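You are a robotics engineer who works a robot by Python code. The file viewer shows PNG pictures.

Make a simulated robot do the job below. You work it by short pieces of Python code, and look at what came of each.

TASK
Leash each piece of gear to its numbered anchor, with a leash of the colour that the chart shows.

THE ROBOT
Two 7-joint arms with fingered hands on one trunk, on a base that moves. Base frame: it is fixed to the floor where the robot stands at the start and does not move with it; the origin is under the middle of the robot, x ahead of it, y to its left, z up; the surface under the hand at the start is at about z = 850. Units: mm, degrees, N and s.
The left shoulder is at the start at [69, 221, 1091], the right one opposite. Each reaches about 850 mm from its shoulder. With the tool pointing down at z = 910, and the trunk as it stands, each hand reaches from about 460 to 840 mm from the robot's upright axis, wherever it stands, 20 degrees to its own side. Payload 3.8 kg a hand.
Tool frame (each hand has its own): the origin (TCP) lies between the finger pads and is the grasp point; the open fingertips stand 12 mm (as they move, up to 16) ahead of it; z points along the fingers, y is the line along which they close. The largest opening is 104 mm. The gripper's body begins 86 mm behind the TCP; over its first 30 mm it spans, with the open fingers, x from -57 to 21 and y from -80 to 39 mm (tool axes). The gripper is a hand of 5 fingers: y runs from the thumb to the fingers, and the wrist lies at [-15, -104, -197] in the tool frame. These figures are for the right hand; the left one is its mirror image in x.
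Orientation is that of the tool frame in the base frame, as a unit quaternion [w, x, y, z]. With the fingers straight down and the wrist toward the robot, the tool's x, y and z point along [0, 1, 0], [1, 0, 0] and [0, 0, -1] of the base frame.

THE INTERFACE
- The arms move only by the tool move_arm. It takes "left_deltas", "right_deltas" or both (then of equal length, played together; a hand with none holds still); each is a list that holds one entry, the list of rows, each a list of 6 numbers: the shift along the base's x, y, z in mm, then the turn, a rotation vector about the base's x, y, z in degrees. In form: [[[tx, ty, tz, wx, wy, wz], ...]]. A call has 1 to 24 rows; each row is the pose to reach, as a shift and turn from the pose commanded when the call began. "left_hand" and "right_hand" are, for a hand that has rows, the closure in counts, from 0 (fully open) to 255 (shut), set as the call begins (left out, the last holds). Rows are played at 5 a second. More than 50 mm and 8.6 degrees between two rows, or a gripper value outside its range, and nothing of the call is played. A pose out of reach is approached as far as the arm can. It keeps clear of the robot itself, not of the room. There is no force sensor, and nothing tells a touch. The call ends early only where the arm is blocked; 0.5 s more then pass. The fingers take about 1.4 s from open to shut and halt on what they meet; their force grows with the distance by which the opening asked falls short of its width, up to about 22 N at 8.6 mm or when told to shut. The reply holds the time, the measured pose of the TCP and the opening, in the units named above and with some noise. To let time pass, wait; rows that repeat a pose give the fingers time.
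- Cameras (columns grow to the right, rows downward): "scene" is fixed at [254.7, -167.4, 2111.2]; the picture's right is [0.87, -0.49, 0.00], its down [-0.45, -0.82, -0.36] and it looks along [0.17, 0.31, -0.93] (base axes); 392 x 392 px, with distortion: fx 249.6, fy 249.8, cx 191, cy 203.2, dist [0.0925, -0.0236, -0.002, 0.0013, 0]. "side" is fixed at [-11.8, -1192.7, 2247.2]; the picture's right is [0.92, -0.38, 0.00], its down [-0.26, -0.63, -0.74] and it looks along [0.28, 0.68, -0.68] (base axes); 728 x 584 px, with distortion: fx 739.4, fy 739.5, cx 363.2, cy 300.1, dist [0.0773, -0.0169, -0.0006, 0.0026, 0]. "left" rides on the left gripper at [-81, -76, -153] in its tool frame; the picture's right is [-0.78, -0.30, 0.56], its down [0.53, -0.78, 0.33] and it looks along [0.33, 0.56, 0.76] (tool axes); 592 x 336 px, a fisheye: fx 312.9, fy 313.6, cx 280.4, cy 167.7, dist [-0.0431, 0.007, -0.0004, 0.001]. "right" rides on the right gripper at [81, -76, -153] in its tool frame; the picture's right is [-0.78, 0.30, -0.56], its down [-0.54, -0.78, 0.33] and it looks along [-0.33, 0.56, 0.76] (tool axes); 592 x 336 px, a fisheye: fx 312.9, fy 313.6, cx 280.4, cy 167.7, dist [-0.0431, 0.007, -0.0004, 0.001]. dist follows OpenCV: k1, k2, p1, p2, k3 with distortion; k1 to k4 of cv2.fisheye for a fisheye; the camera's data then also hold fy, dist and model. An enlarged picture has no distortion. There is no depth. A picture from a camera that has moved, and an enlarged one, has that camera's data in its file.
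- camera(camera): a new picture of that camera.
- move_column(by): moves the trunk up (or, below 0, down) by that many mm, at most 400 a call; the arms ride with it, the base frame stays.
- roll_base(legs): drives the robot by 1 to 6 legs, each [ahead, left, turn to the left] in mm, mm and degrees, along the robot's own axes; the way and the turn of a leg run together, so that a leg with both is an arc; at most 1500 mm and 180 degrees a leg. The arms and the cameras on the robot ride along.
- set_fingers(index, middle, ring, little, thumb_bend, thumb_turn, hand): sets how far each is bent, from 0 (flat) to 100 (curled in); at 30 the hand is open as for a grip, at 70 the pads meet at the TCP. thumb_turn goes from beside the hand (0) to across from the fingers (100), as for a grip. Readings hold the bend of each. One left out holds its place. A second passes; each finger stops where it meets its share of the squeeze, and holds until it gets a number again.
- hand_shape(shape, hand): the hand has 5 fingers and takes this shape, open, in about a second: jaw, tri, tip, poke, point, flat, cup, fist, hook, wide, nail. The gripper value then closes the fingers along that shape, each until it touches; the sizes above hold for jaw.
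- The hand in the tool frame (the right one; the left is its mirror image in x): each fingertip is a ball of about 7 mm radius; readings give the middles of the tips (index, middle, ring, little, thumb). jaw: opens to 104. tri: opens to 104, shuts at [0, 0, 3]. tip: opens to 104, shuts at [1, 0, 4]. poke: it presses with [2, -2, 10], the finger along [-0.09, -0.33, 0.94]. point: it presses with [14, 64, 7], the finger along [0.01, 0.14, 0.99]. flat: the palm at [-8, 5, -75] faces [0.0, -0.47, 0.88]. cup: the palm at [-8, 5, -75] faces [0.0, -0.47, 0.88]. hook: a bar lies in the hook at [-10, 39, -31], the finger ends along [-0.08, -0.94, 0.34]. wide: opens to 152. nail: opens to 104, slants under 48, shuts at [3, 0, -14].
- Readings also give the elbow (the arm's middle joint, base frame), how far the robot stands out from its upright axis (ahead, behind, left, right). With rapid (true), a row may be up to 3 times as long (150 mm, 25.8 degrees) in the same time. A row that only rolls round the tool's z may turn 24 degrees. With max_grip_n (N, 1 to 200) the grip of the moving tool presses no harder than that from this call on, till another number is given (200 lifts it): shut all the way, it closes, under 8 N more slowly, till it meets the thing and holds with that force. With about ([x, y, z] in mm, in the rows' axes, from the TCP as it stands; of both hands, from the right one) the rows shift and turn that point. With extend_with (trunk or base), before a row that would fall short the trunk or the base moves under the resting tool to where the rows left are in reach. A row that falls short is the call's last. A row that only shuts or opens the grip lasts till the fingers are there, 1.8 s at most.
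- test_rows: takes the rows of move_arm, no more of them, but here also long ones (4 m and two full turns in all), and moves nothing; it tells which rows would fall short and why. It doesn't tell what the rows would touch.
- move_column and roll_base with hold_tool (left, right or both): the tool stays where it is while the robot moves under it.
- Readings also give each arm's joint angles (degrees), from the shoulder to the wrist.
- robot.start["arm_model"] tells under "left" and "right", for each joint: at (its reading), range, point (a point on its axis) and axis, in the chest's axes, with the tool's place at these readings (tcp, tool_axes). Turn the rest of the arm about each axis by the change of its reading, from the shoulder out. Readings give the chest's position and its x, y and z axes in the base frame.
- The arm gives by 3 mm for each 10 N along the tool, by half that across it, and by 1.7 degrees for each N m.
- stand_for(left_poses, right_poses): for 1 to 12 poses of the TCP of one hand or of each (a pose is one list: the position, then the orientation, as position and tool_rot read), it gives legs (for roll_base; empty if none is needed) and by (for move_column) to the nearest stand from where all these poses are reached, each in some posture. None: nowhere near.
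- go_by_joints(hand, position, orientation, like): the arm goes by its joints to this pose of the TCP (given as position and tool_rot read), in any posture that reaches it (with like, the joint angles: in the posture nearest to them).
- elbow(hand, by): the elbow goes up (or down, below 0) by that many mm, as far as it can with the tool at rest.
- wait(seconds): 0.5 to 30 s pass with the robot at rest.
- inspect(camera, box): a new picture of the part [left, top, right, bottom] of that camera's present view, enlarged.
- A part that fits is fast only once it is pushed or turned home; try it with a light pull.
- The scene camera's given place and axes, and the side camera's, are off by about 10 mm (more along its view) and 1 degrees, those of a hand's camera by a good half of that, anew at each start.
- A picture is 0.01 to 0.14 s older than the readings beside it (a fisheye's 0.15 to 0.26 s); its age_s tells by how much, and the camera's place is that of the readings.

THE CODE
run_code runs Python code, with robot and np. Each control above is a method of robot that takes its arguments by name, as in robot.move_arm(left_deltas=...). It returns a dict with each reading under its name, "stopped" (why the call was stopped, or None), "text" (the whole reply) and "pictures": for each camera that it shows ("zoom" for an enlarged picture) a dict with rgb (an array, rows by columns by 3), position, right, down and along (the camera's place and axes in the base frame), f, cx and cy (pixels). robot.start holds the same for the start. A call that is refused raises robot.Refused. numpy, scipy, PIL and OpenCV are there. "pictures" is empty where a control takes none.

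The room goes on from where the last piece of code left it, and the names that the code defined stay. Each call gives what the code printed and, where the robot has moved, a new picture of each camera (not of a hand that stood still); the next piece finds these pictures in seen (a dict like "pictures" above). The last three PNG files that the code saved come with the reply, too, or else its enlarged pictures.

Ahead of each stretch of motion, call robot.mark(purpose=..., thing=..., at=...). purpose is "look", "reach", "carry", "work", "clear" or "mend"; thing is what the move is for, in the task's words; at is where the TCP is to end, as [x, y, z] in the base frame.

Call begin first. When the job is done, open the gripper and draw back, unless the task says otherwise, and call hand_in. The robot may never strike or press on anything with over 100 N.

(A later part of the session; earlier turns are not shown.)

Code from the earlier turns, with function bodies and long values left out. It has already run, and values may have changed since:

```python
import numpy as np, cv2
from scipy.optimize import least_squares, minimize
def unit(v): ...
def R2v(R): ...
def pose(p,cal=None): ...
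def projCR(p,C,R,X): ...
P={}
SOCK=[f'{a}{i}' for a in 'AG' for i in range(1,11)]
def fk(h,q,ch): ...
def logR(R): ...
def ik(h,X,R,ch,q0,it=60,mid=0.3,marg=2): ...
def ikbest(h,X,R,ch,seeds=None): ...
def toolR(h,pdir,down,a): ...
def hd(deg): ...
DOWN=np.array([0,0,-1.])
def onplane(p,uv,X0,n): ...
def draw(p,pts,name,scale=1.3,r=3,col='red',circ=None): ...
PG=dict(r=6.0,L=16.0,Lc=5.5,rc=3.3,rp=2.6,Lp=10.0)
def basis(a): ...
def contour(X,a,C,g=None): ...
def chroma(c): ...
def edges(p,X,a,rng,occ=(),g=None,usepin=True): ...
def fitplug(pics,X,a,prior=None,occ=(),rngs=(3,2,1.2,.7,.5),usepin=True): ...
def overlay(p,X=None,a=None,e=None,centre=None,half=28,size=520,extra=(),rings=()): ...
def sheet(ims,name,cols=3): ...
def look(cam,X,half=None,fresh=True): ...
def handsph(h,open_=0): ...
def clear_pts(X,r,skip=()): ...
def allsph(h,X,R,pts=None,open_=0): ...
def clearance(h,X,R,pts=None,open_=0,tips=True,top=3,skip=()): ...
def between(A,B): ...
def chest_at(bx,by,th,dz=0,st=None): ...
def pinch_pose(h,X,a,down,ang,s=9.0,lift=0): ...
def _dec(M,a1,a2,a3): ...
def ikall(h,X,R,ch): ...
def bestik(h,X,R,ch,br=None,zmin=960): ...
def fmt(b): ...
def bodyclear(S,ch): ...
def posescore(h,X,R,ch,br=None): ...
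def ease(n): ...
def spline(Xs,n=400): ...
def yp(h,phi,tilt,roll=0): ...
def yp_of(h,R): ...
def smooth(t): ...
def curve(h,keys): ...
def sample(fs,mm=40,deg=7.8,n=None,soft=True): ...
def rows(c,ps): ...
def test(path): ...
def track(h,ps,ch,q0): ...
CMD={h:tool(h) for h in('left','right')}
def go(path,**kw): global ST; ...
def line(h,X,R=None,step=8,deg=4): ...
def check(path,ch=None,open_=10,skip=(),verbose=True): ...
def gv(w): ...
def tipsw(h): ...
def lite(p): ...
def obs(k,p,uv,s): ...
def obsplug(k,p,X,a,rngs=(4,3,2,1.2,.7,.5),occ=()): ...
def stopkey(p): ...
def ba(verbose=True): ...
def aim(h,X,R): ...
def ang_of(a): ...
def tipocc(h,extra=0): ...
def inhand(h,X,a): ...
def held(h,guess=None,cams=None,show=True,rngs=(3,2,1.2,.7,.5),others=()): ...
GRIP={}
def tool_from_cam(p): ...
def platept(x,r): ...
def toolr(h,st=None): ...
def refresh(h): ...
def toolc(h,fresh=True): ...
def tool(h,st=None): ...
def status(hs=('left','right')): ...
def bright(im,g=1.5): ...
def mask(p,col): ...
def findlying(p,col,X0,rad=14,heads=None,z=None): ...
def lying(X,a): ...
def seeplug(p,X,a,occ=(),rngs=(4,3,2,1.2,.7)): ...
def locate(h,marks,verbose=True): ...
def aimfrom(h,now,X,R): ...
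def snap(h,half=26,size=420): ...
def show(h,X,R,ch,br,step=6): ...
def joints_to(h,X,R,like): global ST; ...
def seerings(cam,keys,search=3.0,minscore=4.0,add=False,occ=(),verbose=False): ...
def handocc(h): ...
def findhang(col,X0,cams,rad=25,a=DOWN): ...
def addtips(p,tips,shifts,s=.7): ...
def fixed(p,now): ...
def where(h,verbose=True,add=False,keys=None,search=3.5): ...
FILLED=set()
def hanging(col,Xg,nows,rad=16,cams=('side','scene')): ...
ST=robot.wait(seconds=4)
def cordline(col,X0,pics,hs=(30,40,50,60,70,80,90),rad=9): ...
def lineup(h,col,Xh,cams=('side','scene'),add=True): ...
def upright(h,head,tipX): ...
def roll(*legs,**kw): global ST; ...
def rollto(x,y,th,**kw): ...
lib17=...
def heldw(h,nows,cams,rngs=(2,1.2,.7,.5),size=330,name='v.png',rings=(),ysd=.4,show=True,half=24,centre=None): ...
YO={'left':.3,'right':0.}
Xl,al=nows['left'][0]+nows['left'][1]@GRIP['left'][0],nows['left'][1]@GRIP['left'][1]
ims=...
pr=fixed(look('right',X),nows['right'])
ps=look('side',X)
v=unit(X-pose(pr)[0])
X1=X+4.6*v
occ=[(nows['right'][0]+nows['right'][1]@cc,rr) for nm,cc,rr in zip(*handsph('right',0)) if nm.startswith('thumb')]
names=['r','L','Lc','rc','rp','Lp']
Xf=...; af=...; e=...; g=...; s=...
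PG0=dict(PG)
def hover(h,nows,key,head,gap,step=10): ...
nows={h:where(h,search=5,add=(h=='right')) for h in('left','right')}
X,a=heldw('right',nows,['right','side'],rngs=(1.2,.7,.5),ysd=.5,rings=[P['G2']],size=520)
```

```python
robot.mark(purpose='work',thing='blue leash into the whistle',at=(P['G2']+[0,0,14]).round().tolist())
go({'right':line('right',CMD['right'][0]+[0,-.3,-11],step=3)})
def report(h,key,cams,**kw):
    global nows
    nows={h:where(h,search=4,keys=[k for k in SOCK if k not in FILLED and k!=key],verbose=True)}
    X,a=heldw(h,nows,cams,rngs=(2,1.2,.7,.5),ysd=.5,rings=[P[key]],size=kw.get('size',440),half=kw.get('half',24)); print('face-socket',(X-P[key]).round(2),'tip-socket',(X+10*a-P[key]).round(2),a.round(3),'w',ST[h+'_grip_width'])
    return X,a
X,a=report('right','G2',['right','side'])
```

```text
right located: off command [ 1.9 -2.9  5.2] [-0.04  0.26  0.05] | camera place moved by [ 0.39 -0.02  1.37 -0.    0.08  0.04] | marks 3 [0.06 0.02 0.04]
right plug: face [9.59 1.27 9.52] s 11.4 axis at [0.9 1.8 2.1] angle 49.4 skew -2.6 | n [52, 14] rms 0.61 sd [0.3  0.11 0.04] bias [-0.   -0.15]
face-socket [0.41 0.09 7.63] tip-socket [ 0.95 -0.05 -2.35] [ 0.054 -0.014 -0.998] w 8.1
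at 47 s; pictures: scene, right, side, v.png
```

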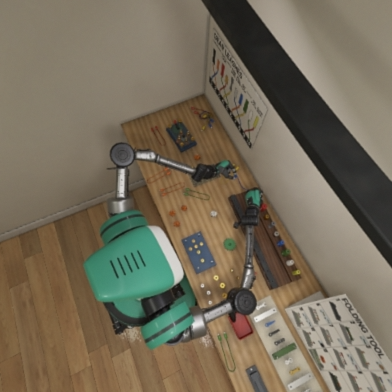

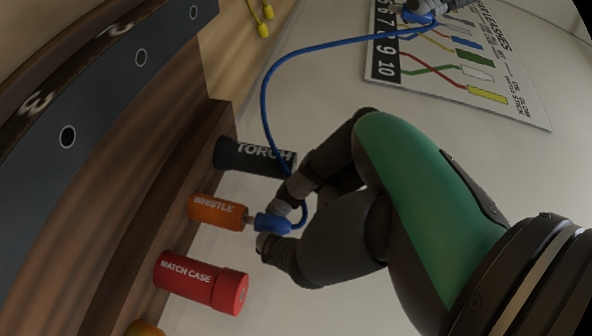

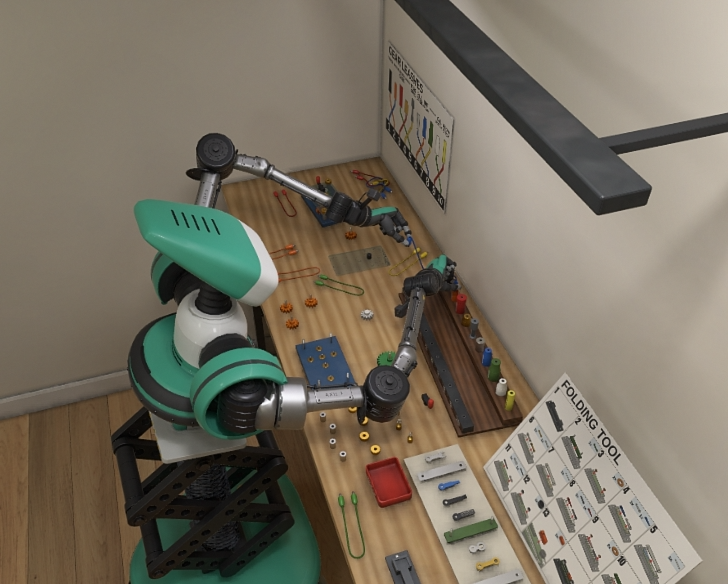

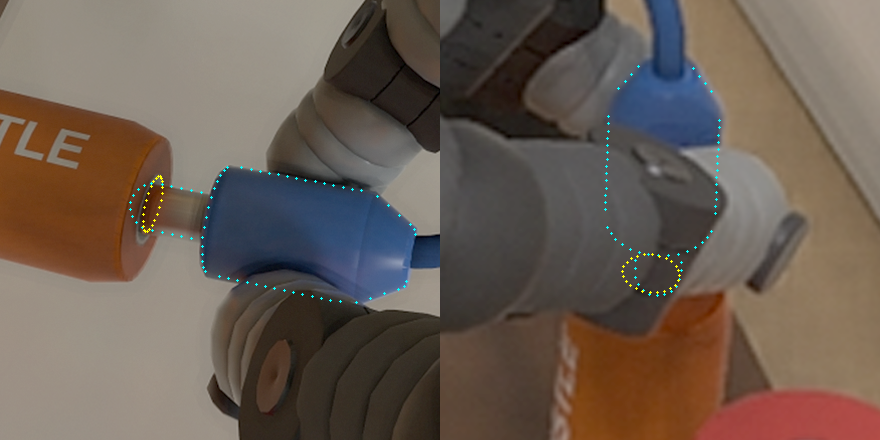

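```python
go({'right':line('right',CMD['right'][0]+[.8,0,-8],step=2.5)})
X,a=report('right','G2',['right','side'])
```

```text
right located: off command [ 3.6 -4.5  2. ] [ 0.02  0.19 -0.06] | camera place moved by [-0.26  0.29 -0.09 -0.04  0.19  0.08] | marks 3 [0.13 0.09 0.06]
right plug: face [10.81  1.74 10.49] s 13.7 axis at [0.1 1.7 1.9] angle 51.5 skew 0.1 | n [7, 6] rms 0.75 sd [1.14 0.35 0.27] bias [ 0.   -0.01]
face-socket [ 3.01 -1.   -5.1 ] tip-socket [  3.25  -0.63 -15.09] [ 0.024  0.038 -0.999] w 7.8
at 49 s; pictures: scene, right, side, v.png
```

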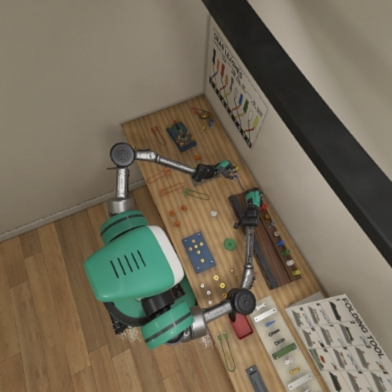

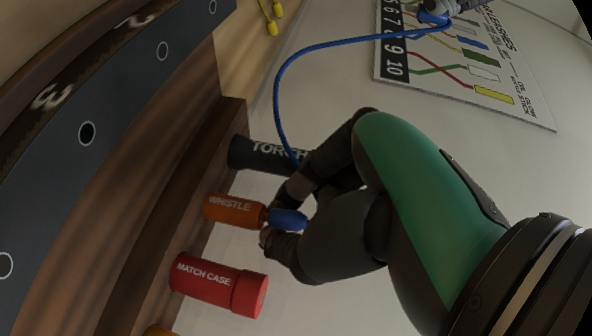

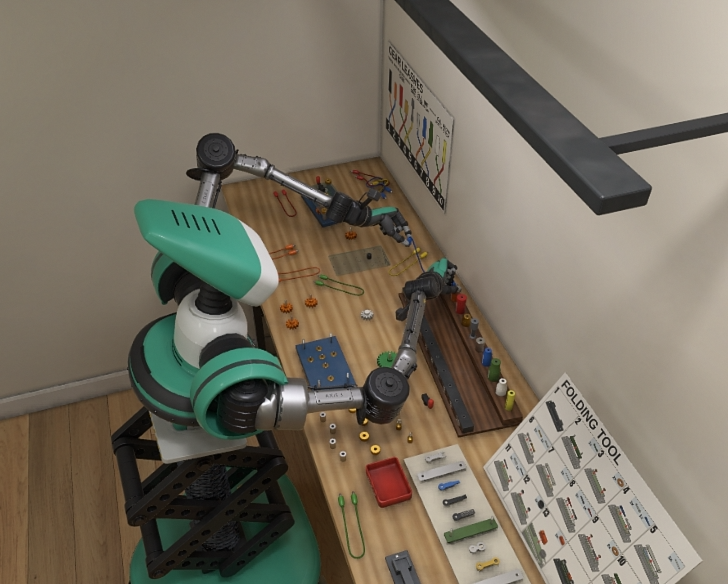

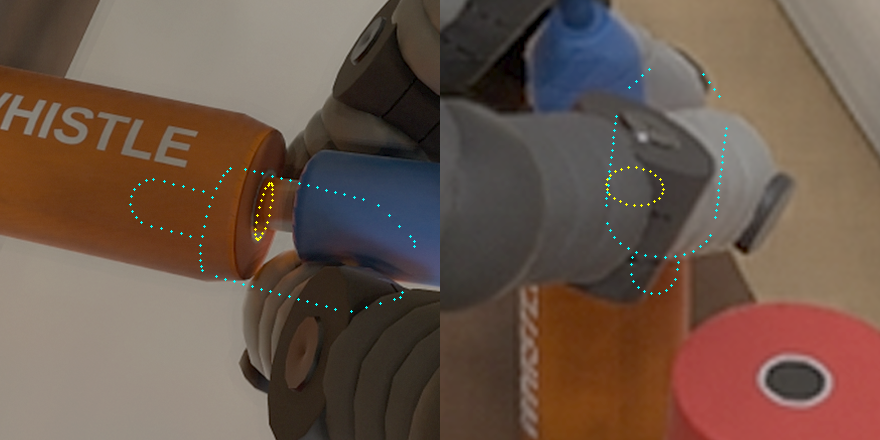

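```python
print(ST['right_fingertips'][::4]); status(['right'])
nows={h:where(h,search=4,keys=[k for k in SOCK if k!='G2']) for h in('left','right')}
a0=unit([0.3,0,-1]); X0=P['G2']+[-2,0,4]
pics=[look(c,X0-8*a0) for c in('right','side','scene','left')]; pics=[fixed(p,nows[p['cam']]) if p['cam'] in nows else p for p in pics]
X,a,info=fitplug(pics[:2],X0,a0,occ=handocc('right')[:3]+handocc('right')[7:9],rngs=(4,3,2,1.2,.7),usepin=False); print((X-P['G2']).round(1),a.round(2),info['n'],info['rms'])
tw=nows['right'][0]+np.array(ST['right_fingertips'])[[0,4]]@nows['right'][1].T; print((tw-P['G2']).round(1))
sheet([bright(overlay(p,X,a,half=30,size=600,rings=[P['G2']],centre=P['G2']+[0,0,8])) for p in pics[:2]],'v.png')
```

```text
[[0.1, 8.0, 2.9], [-0.9, -7.6, 2.2]]
right cmd [793.4  81.9 923. ] read off [ 3.2 -5.1  1.5] [-0.3  0.3  0. ] cam off [ 3.9 -4.8  2.1] [ 0.1 -0.  -0.1] w 7.8 q [89, 15, -77, 72, 50, -36, -36] elbow [427, -268, 1032]
left located: off command [ 2.7 -0.1 -0.2] [-0.1   0.16 -0.29] | camera place moved by [ 0.31  0.44  0.38  0.02 -0.03  0.02] | marks 1 [0.03]
right located: off command [ 3.6 -4.5  1.9] [-0.06  0.12 -0.09] | camera place moved by [-0.27  0.3  -0.18 -0.12  0.13  0.05] | marks 3 [0.03 0.03 0.01]
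[-4.7  0.3  6.1] [ 0.23  0.02 -0.97] [49, 23] 0.9308069950594102
[[  4.    4.7   8.1]
 [  2.6 -10.9   8.8]]
at 49 s; pictures: v.png
```

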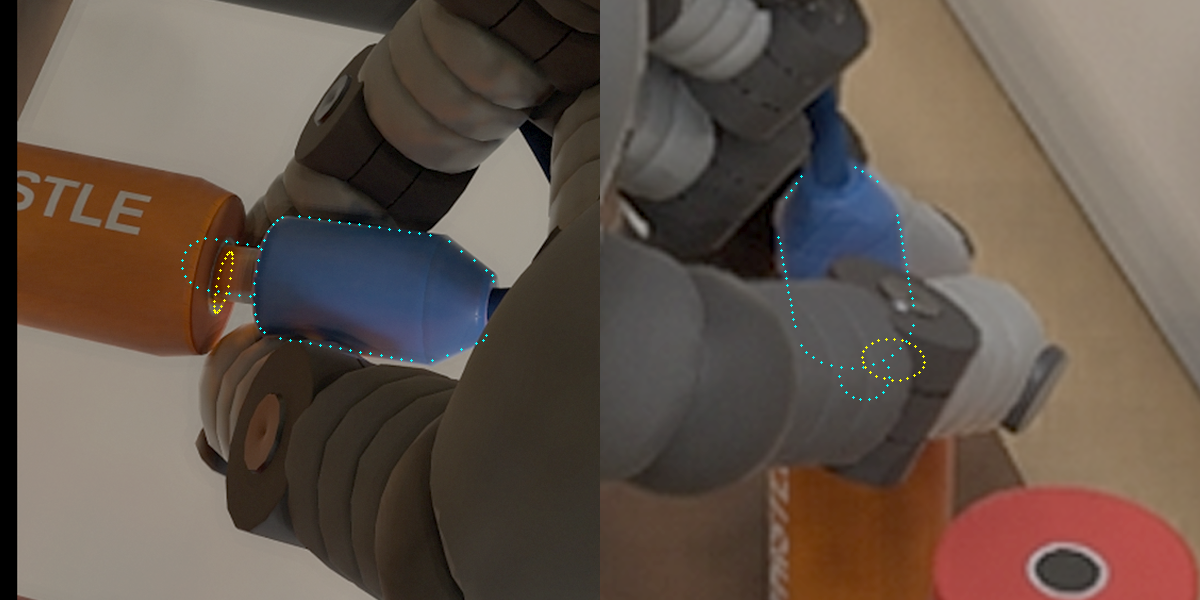

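```python
robot.mark(purpose='mend',thing='blue leash into the whistle',at=(P['G2']+[-4,0,20]).round().tolist())
go({'right':[CMD['right']]},right_hand=gv(18))
go({'right':line('right',CMD['right'][0]+[-4,2,9],step=3)}); ST=robot.wait(seconds=.5)
def standing(h,key,a0,X0,cams=('side',)):
    global nows
    nows={h:where(h,search=4,keys=[k for k in SOCK if k!=key and k not in FILLED])}
    pics=[look(c,X0-8*a0) for c in(h,)+tuple(cams)]; pics=[fixed(p,nows[p['cam']]) if p['cam'] in nows else p for p in pics]
    n,c,r=handsph(h,max(0,ST[h+'_grip_width']-14)); occ=[(nows[h][0]+nows[h][1]@cc,rr) for nm,cc,rr in zip(n,c,r) if nm not in('cam','bracket','wrist','flange')]
    def prior(x,aa):
        c=x+aa*(P[key][2]-1-x[2])/aa[2]; return list((c-P[key])[:2]/.5)
    X,a,info=fitplug(pics,X0,a0,occ=occ,prior=prior,rngs=(4,3,2,1.2,.7),usepin=False); print('face-socket',(X-P[key]).round(1),a.round(3),info['n'],round(info['rms'],2))
    tw=nows[h][0]+np.array(ST[h+'_fingertips'])[[0,4]]@nows[h][1].T; print('tips-socket',(tw-P[key]).round(1).tolist())
    sheet([bright(overlay(p,X,a,half=28,size=520,rings=[P[key]],centre=P[key]+[0,0,10])) for p in pics],'v.png')
    return X,a
X,a=standing('right','G2',unit([.2,0,-1]),P['G2']+[-1,0,5])
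```

```text
right located: off command [ 2.7 -4.1  0.6] [-0.1   0.27 -0.06] | camera place moved by [ 0.53  0.63 -0.89 -0.01  0.01  0.1 ] | marks 4 [0.06 0.04 0.02 0.1 ]
face-socket [-0.3  0.5  5.7] [ 0.083 -0.041 -0.996] [55, 26] 0.55
tips-socket [[1.0, 14.6, 15.5], [-3.4, -17.8, 15.8]]
at 52 s; pictures: scene, right, side, v.png
```

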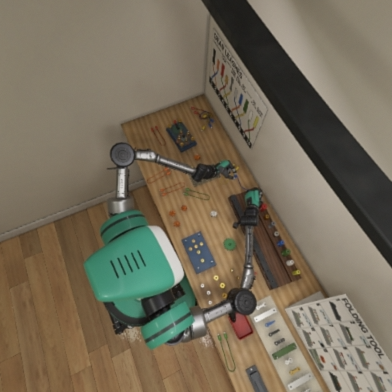

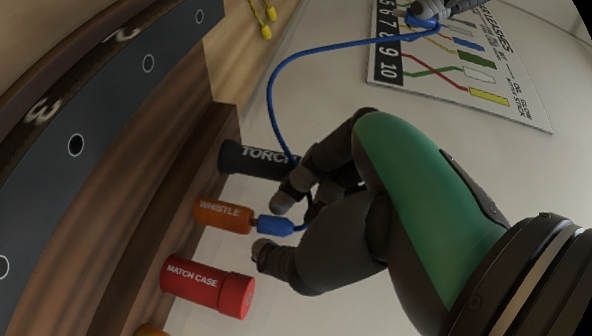

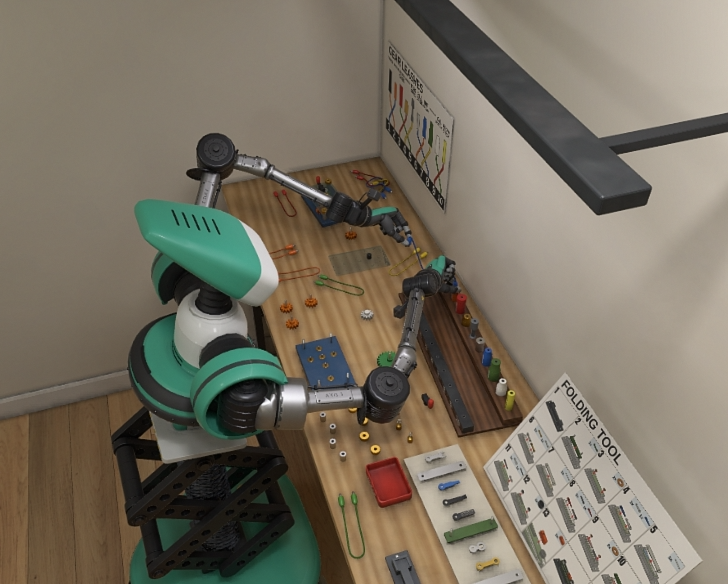

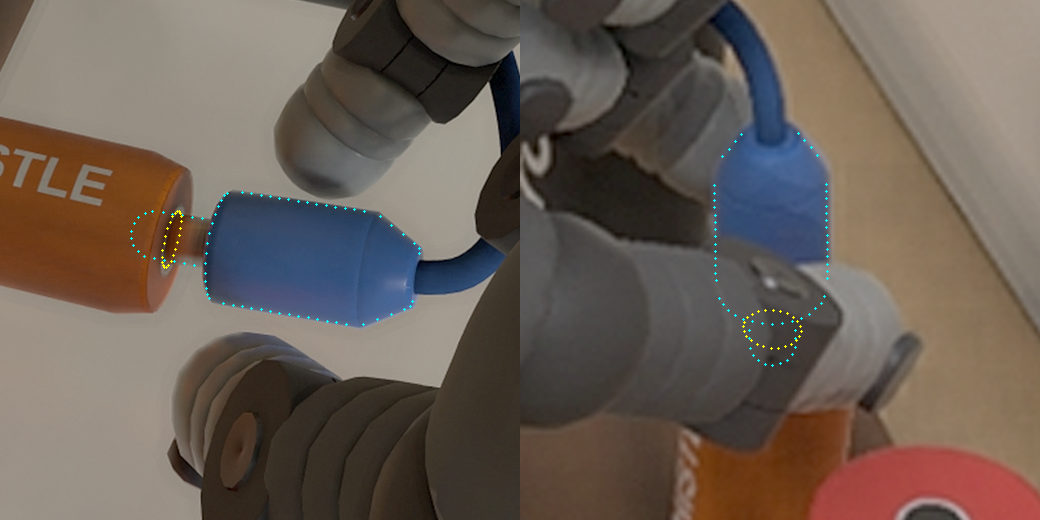

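```python
go({'right':line('right',CMD['right'][0]+[.3,-.2,3],step=3)})
go({'right':[CMD['right']]},right_hand=255,max_grip_n=12); ST=robot.wait(seconds=.5)
def seat(h,key,X0,a0,cams=('side',),size=300):
    nw={h:where(h,search=3,keys=[k for k in SOCK if k!=key and k not in FILLED],verbose=False)}
    pics=[look(c,X0-8*a0) for c in(h,)+tuple(cams)]; pics=[fixed(p,nw[p['cam']]) if p['cam'] in nw else p for p in pics]
    n,c,r=handsph(h,max(0,ST[h+'_grip_width']-14)); occ=[(nw[h][0]+nw[h][1]@cc,rr) for nm,cc,rr in zip(n,c,r) if nm not in('cam','bracket','wrist','flange')]
    def prior(x,aa):
        c=x+aa*(P[key][2]-1-x[2])/aa[2]; return list((c-P[key])[:2]/.5)
    X,a,info=fitplug(pics,X0,a0,occ=occ,prior=prior,rngs=(3,2,1.2,.7),usepin=False)
    tw=nw[h][0]+np.array(ST[h+'_fingertips'])[[0,4]]@nw[h][1].T; m=tw.mean(0); s=np.dot(X-m,a)
    print('face-socket',(X-P[key]).round(1),'axis',a[:2].round(3),'s',round(s,1),'axis-pinch',(X-s*a-m).round(1),'hand off',(nw[h][0]-CMD[h][0]).round(1),'w',ST[h+'_grip_width'],info['n'],round(info['rms'],2))
    return X,a,[bright(overlay(p,X,a,half=24,size=size,rings=[P[key]],centre=P[key]+[0,0,10])) for p in pics]
robot.mark(purpose='work',thing='blue leash into the whistle',at=(P['G2']+[0,0,14]).round().tolist())
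X,a,ims=seat('right','G2',X,a)
go({'right':line('right',CMD['right'][0]+[.6,-.3,-4],step=2)}); ST=robot.wait(seconds=.5)
X,a,im2=seat('right','G2',X+[0,0,-1.5],a); sheet(ims+im2,'v.png',4)
```

```text
face-socket [-0.8 -0.7  6. ] axis [ 0.136 -0.026] s 12.1 axis-pinch [ 0.2  2.2 -0. ] hand off [ 1.5 -3.9  1.3] w 8.5 [40, 11] 0.63
face-socket [-0.3 -0.   5.8] axis [ 0.096 -0.065] s 11.5 axis-pinch [ 0.6  1.6 -0. ] hand off [ 1.6 -2.6  4.1] w 8.4 [39, 11] 0.64
at 56 s; pictures: scene, right, side, v.png
```

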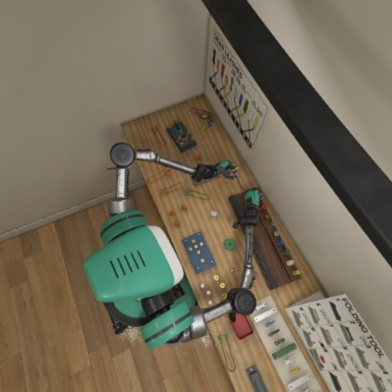

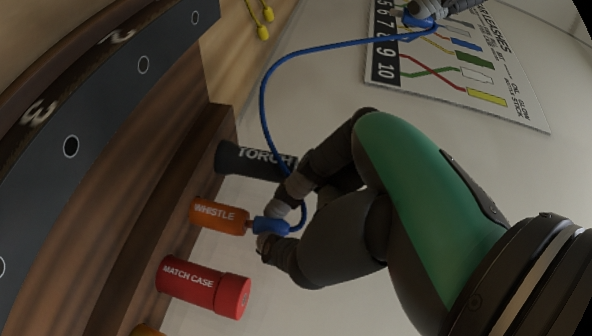

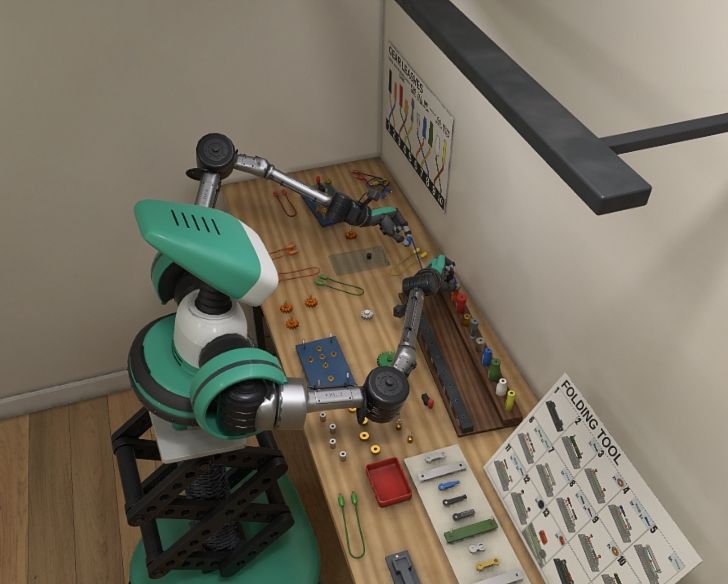

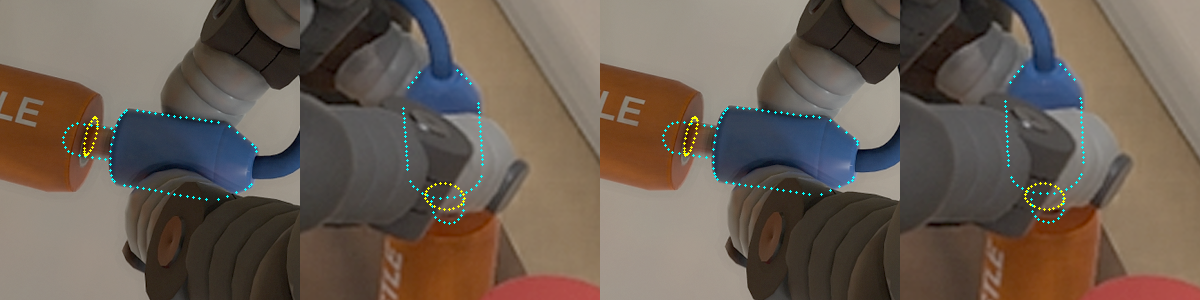

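```python
go({'right':line('right',CMD['right'][0]+[1.6,-1.3,0],step=1)}); ST=robot.wait(seconds=.5)
X,a,ims=seat('right','G2',X+[0,0,-1],unit([.03,-.01,-1]),size=450); sheet(ims,'v.png',4); status(['right'])
```

```text
face-socket [ 0.2 -0.6  5.9] axis [ 0.078 -0.058] s 11.5 axis-pinch [ 0.1  1.9 -0.1] hand off [ 0.8 -2.   4.2] w 8.2 [39, 11] 0.7
right cmd [791.9  82.1 931. ] read off [-0.3 -1.7  3.6] [-0.1  0.  -0. ] cam off [ 0.9 -2.3  4.8] [ 0.  -0.   0.1] w 8.2 q [89, 15, -76, 73, 50, -37, -35] elbow [426, -274, 1039]
at 57 s; pictures: scene, side, v.png
```

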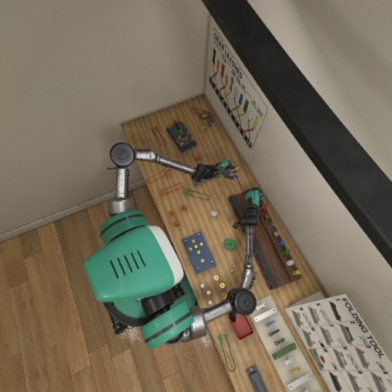

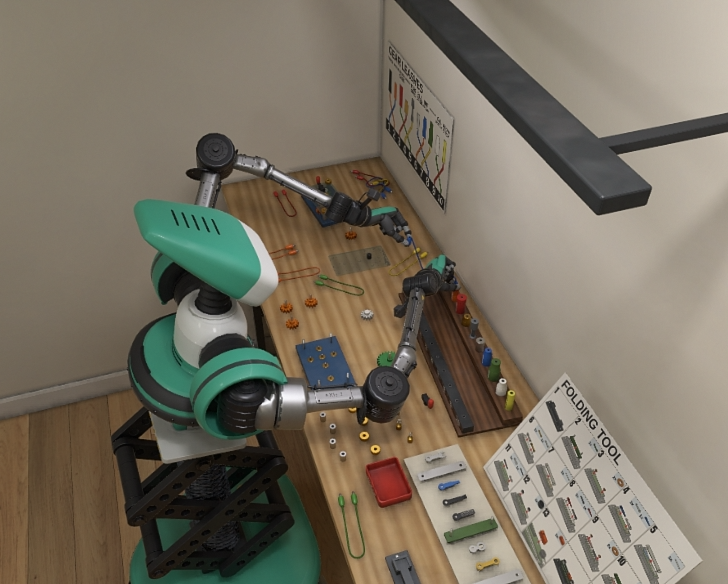

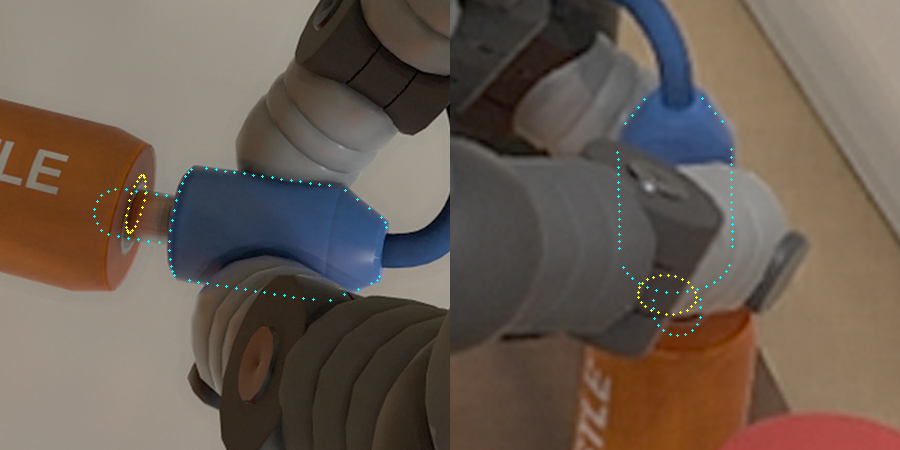

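```python
now=where('right',keys=[k for k in SOCK if k!='G2'])
GRIP['right']=((X-now[0])@now[1],a@now[1]); print(GRIP['right'])
Xt,Rt=upright('right',-4,P['G2']+[0,0,5.9-10])
free=(CMD['right'][0]+[1.9,-3.2,1.3],now[1])       # where the hand would stand without the push
Xc,Rc=aimfrom('right',(free[0],now[1]),Xt,Rt); Xc[2]-=2.8
print((Xc-CMD['right'][0]).round(1),R2v(Rc@CMD['right'][1].T).round(1))
go({'right':line('right',Xc,Rc,step=1,deg=2)}); ST=robot.wait(seconds=.5)
X,a,ims=seat('right','G2',X+[0,0,-1],DOWN,size=450); sheet(ims,'v.png',4)
```

```text
right located: off command [ 0.8 -2.   4.2] [0.06 0.04 0.06] | camera place moved by [-0.07  0.38 -0.58  0.01  0.06  0.01] | marks 4 [0.06 0.04 0.03 0.05]
(array([ 9.14168709, -0.50583879, 11.34841949]), array([ 0.73998933, -0.08857392,  0.66676117]))
[-0.2  1.2  0.4] [ 3.4  4.4 -2.9]
face-socket [ 0.2 -0.3  5.7] axis [ 0.059 -0.066] s 12.4 axis-pinch [ 1.   1.7 -0.1] hand off [ 1.1 -2.9  3.7] w 8.0 [40, 11] 0.68
at 59 s; pictures: scene, right, side, v.png
```

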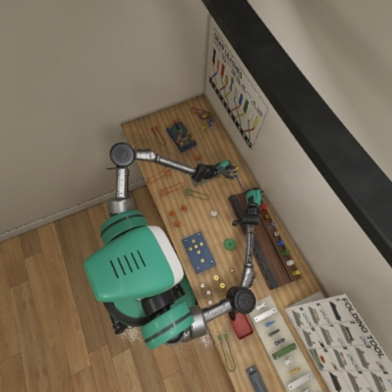

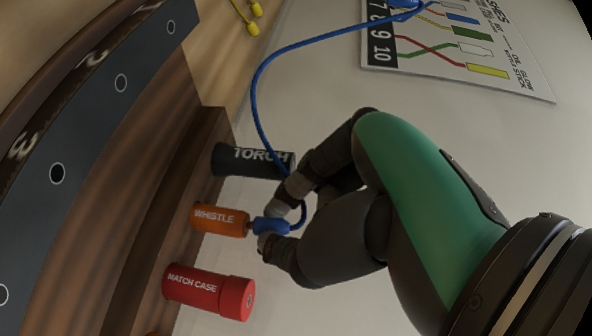

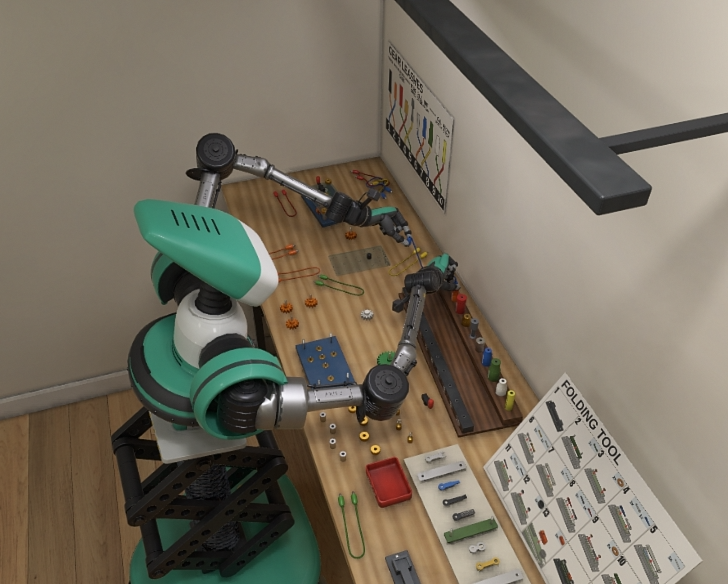

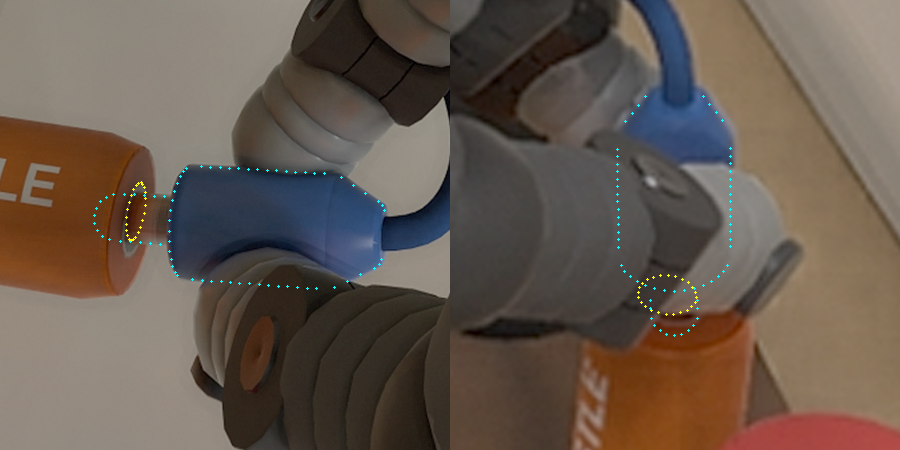

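```python
go({'right':line('right',CMD['right'][0]+[-.2,-.4,2.8],step=1.5)}); ST=robot.wait(seconds=.5)
X,a,ims=seat('right','G2',X,DOWN,size=450); sheet(ims,'v.png',4)
```

```text
face-socket [ 0.4 -1.2  5.8] axis [ 0.05  -0.041] s 11.9 axis-pinch [ 0.6  1.8 -0. ] hand off [ 1.7 -3.8  1.5] w 8.0 [40, 11] 0.83
at 60 s; pictures: scene, side, v.png
```

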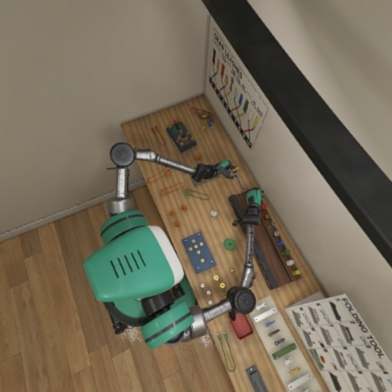

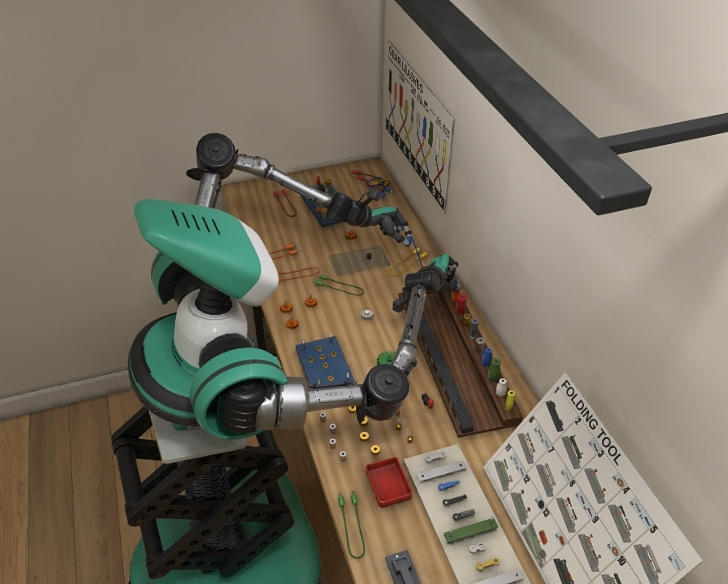

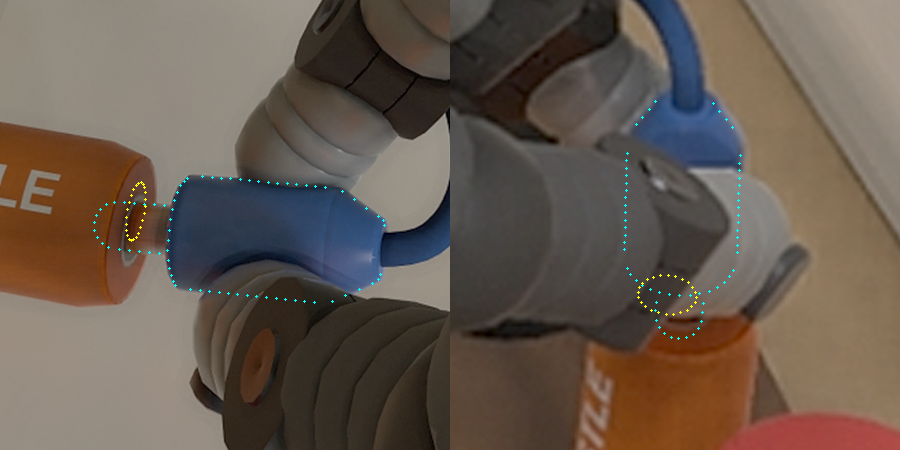

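```python
lib18=r'''
def leanline(im,p,X,size,half,L=(-30,35)):
    C,R=pose(p); c=np.array(X,float); uv=projCR(p,C,R,c[1]); return im
def seat(h,key,X0,a0,cams=('side',),size=300,hole=1.5,usepin=False,quiet=False):
    nw={h:where(h,search=3,keys=[k for k in SOCK if k!=key and k not in FILLED],verbose=False)}
    pics=[p for p in (look(c,X0-8*a0) for c in(h,)+tuple(cams)) if p is not None]; pics=[fixed(p,nw[p['cam']]) if p['cam'] in nw else p for p in pics]
    n,c,r=handsph(h,max(0,ST[h+'_grip_width']-14)); occ=[(nw[h][0]+nw[h][1]@cc,rr) for nm,cc,rr in zip(n,c,r) if nm not in('cam','bracket','wrist','flange')]
    def prior(x,aa):
        c=x+aa*(P[key][2]-1-x[2])/aa[2]; return list((c-P[key])[:2]/hole)
    X,a,info=fitplug(pics,X0,a0,occ=occ,prior=prior,rngs=(3,2,1.2,.7),usepin=usepin)
    tw=nw[h][0]+np.array(ST[h+'_fingertips'])[[0,4]]@nw[h][1].T; m=tw.mean(0); s=np.dot(X-m,a)
    print('face-socket',(X-P[key]).round(1),'axis',a[:2].round(3),'s',round(s,1),'axis-pinch',(X-s*a-m).round(1),'hand off',(nw[h][0]-CMD[h][0]).round(1),'w',ST[h+'_grip_width'],info['n'],round(info['rms'],2))
    seat.now=nw[h]
    ex=[(P[key]+[0,0,z],.25) for z in(-30,-20,-10,10,20,30)]
    return X,a,[bright(overlay(p,X,a,half=24,size=size,rings=[P[key]],centre=P[key]+[0,0,7],extra=ex)) for p in pics]
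'''
open('lib18.py','w').write(lib18); exec(lib18)
now=where('right',keys=[k for k in SOCK if k!='G2'])
Xe=P['G2']+[.8,-1.45,5.8]; ae=unit([.045,-.033,-1]); GRIP['right']=((Xe-now[0])@now[1],ae@now[1])
Xt,Rt=upright('right',-4,P['G2']+[0,0,5.8-10]); Xc,Rc=aimfrom('right',now,Xt,Rt); Xc[2]+=.5
print((Xc-CMD['right'][0]).round(1),R2v(Rc@CMD['right'][1].T).round(1))
go({'right':line('right',Xc,Rc,step=1,deg=1.5)}); ST=robot.wait(seconds=.5)
X,a,ims=seat('right','G2',P['G2']+[0,0,6],DOWN,size=450); sheet(ims,'v.png',4)
```

```text
right located: off command [ 1.8 -3.7  1.5] [-0.22  0.12 -0.21] | camera place moved by [-1.82  1.18 -0.62  0.   -0.02  0.05] | marks 4 [0.02 0.02 0.   0.05]
[-0.1  1.   0.6] [ 1.9  2.6 -1.1]
face-socket [ 1.3 -0.2  5.8] axis [ 0.035 -0.049] s 11.5 axis-pinch [ 0.7  1.6 -0.1] hand off [ 3.1 -3.7  0.9] w 8.0 [40, 11] 0.61
at 61 s; pictures: scene, side, v.png
```

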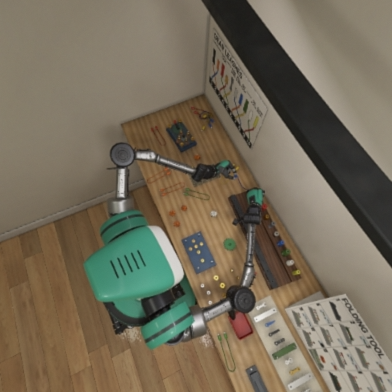

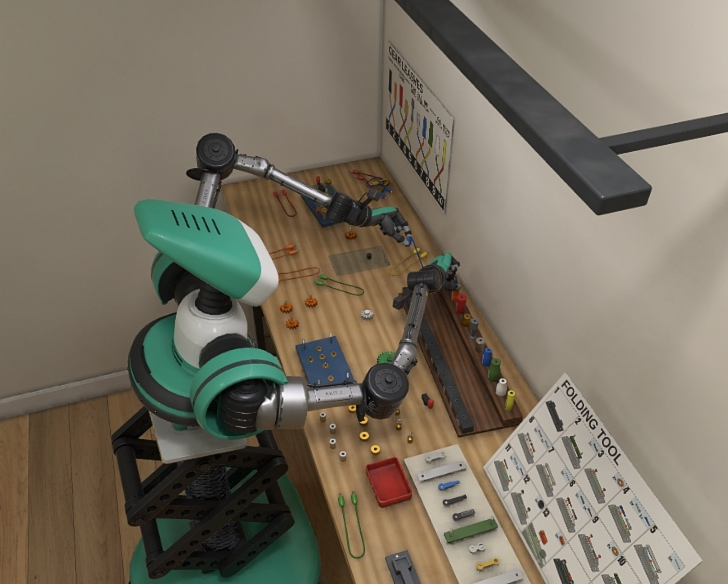

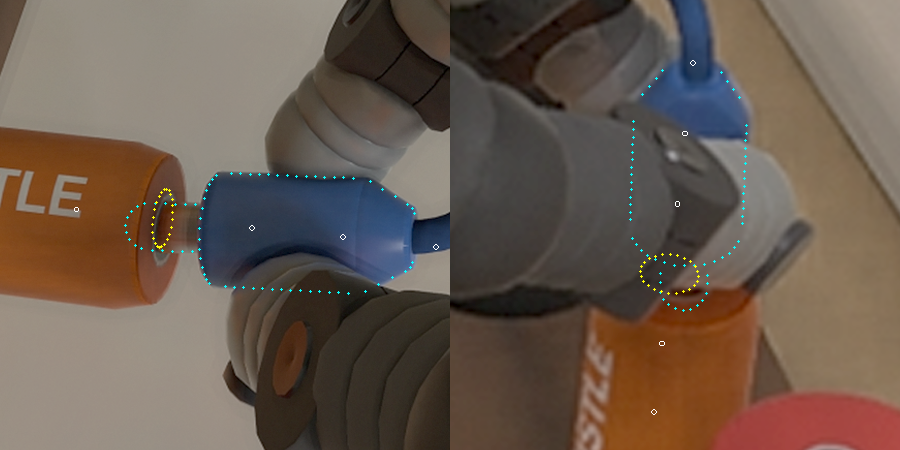

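```python
c0=CMD['right']
go({'right':[(c0[0]+d,c0[1]) for d in np.array([[.6,-.6,-.5],[1.0,-1.1,-2],[1.4,-1.5,-3.5]])]}); ST=robot.wait(seconds=.5)
X,a,ims=seat('right','G2',P['G2']+[1,-1,4.5],DOWN,size=450); sheet(ims,'v.png',4)
```

```text
face-socket [ 1.8 -0.1  5.6] axis [-0.011 -0.055] s 12.3 axis-pinch [ 0.1  1.1 -0.1] hand off [ 2.6 -2.1  3.5] w 7.9 [40, 11] 0.62
at 63 s; pictures: scene, side, v.png
```

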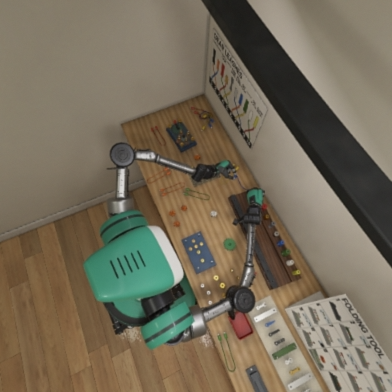

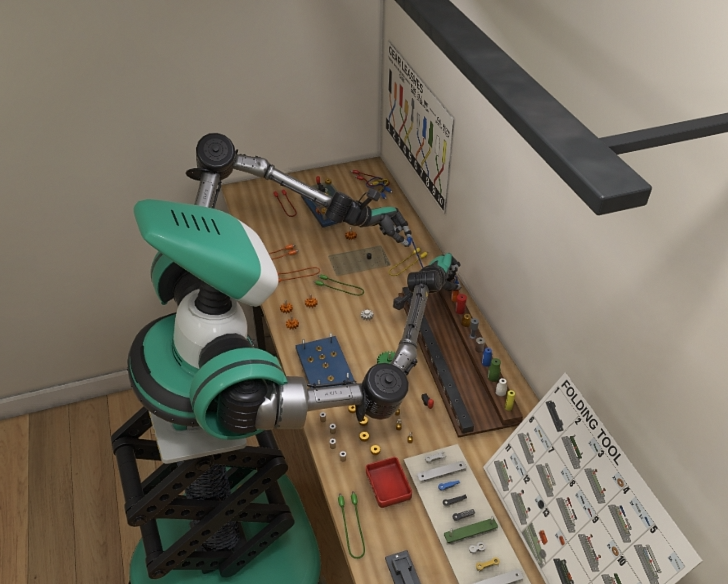

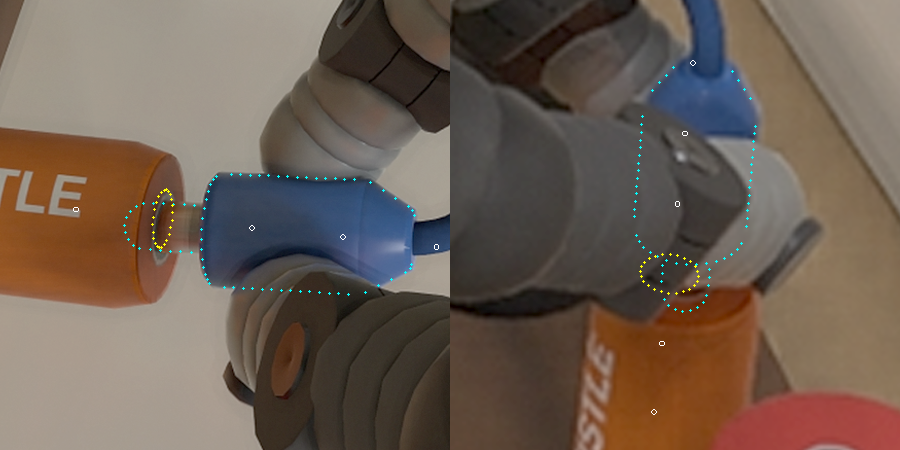

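```python
c0=CMD['right']
go({'right':[(c0[0]+d,c0[1]) for d in np.array([[0,-.8,0],[.2,-1.6,-1.2],[.4,-2.4,-2.5]])]},right_hand=255,max_grip_n=16); ST=robot.wait(seconds=.5)
X,a,ims=seat('right','G2',P['G2']+[1,-1,4.5],DOWN,size=450); sheet(ims,'v.png',4)
```

```text
face-socket [ 1.8 -2.   6. ] axis [-0.007 -0.047] s 10.8 axis-pinch [ 0.7  1.5 -0.1] hand off [ 1.1 -1.8  4. ] w 7.3 [40, 10] 0.78
at 64 s; pictures: scene, side, v.png
```

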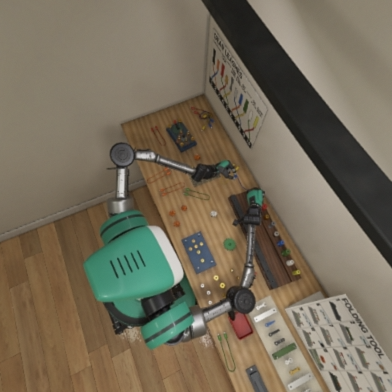

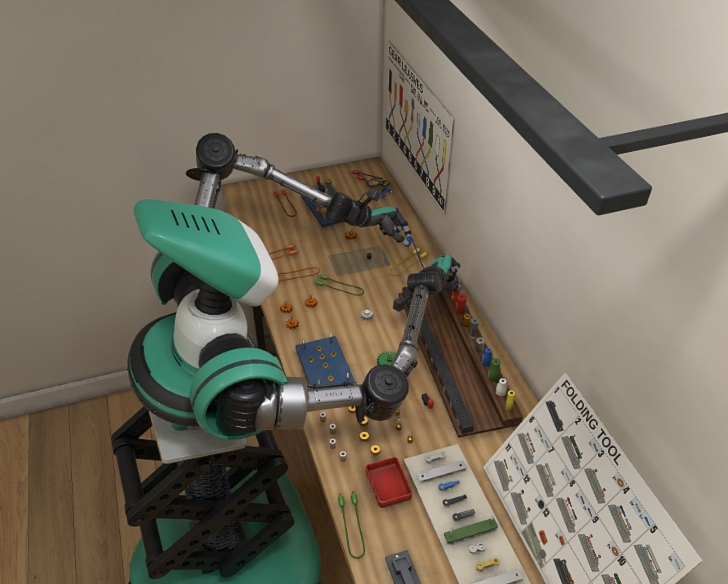

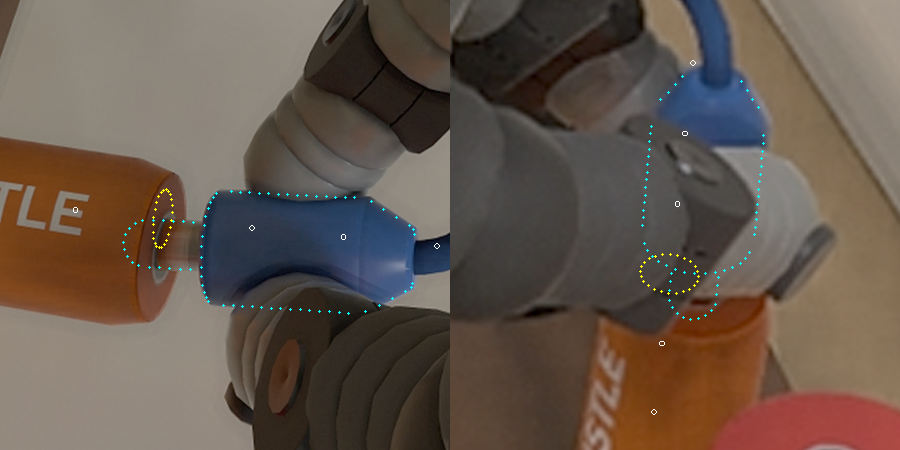

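```python
c0=CMD['right']
go({'right':[(c0[0]+d,c0[1]) for d in np.array([[-.8,2,2],[-1.6,4.0,3.6]])]},right_hand=255,max_grip_n=10); ST=robot.wait(seconds=.5)
X,a,ims=seat('right','G2',P['G2']+[1,-1,5.8],DOWN,size=450)
p=fixed(look('right',P['G2']),seat.now); q=fixed(look('right',P['A4']),seat.now); q3=fixed(look('right',P['A3']),seat.now)
sheet([ims[0],ims[1],bright(overlay(p,centre=P['G2']+[0,0,2],half=9,size=450),2.0),bright(overlay(q,centre=P['A4'],half=6,size=450),3),bright(overlay(q3,centre=P['A3'],half=6,size=450),3)],'v.png',3)
```

```text
face-socket [ 1.2 -0.6  5.7] axis [ 0.025 -0.073] s 11.7 axis-pinch [ 0.8  2.  -0.1] hand off [ 2.  -3.9  1.6] w 6.0 [40, 11] 0.73
at 66 s; pictures: scene, side, v.png
```

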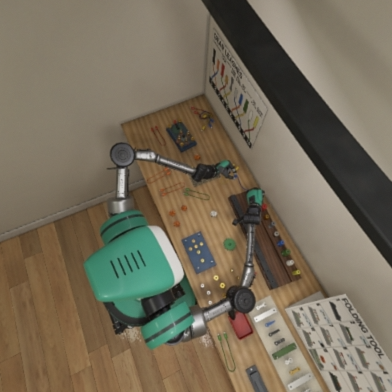

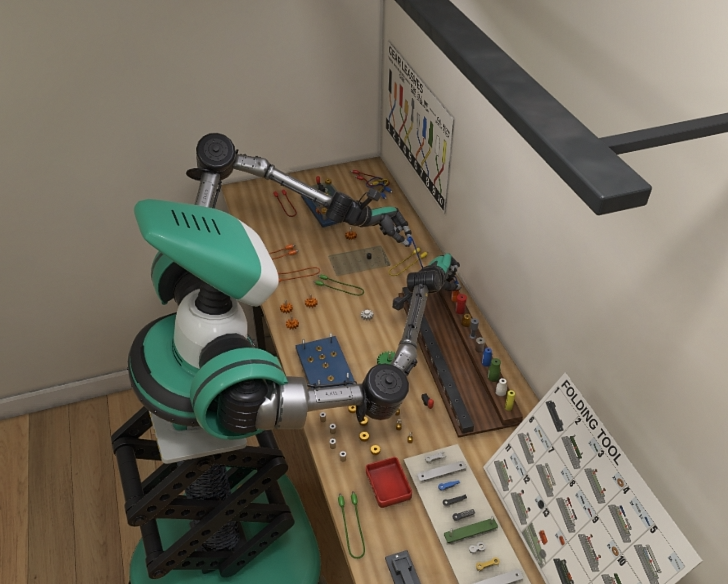

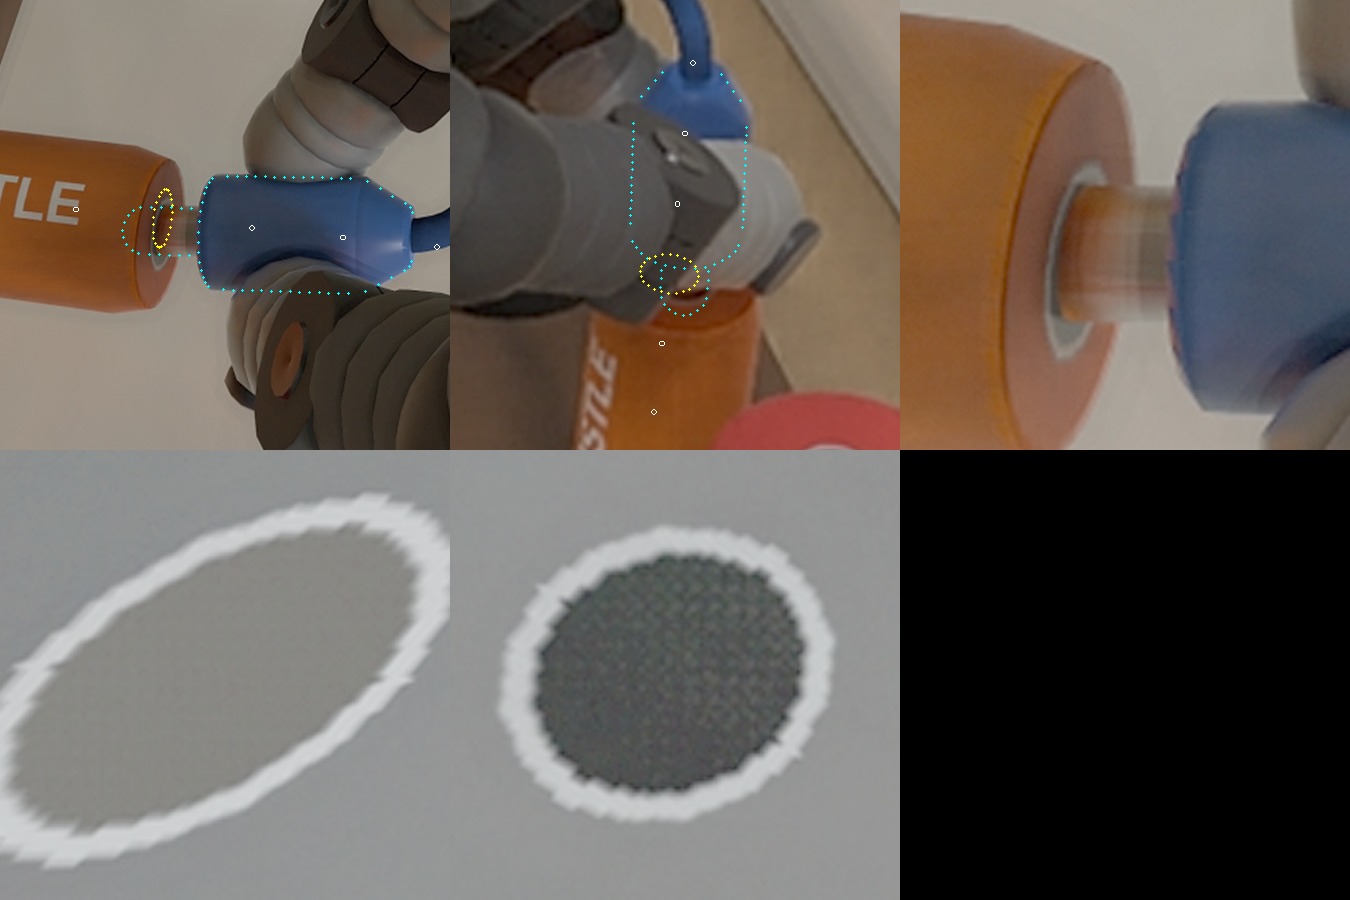

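```python
c0=CMD['right']
go({'right':[(c0[0]+d,c0[1]) for d in np.array([[-.3,0,1.5],[-.6,0,3.]])]}); ST=robot.wait(seconds=.5)
X,a,ims=seat('right','G2',P['G2']+[.5,-.5,8],DOWN,size=450); sheet(ims,'v.png',3)
```

```text
face-socket [ 1.2 -0.6  7.1] axis [ 0.01  -0.077] s 11.9 axis-pinch [ 0.6  1.9 -0.1] hand off [ 2.9 -3.8  0.3] w 6.0 [40, 11] 0.74
at 67 s; pictures: scene, side, v.png
```

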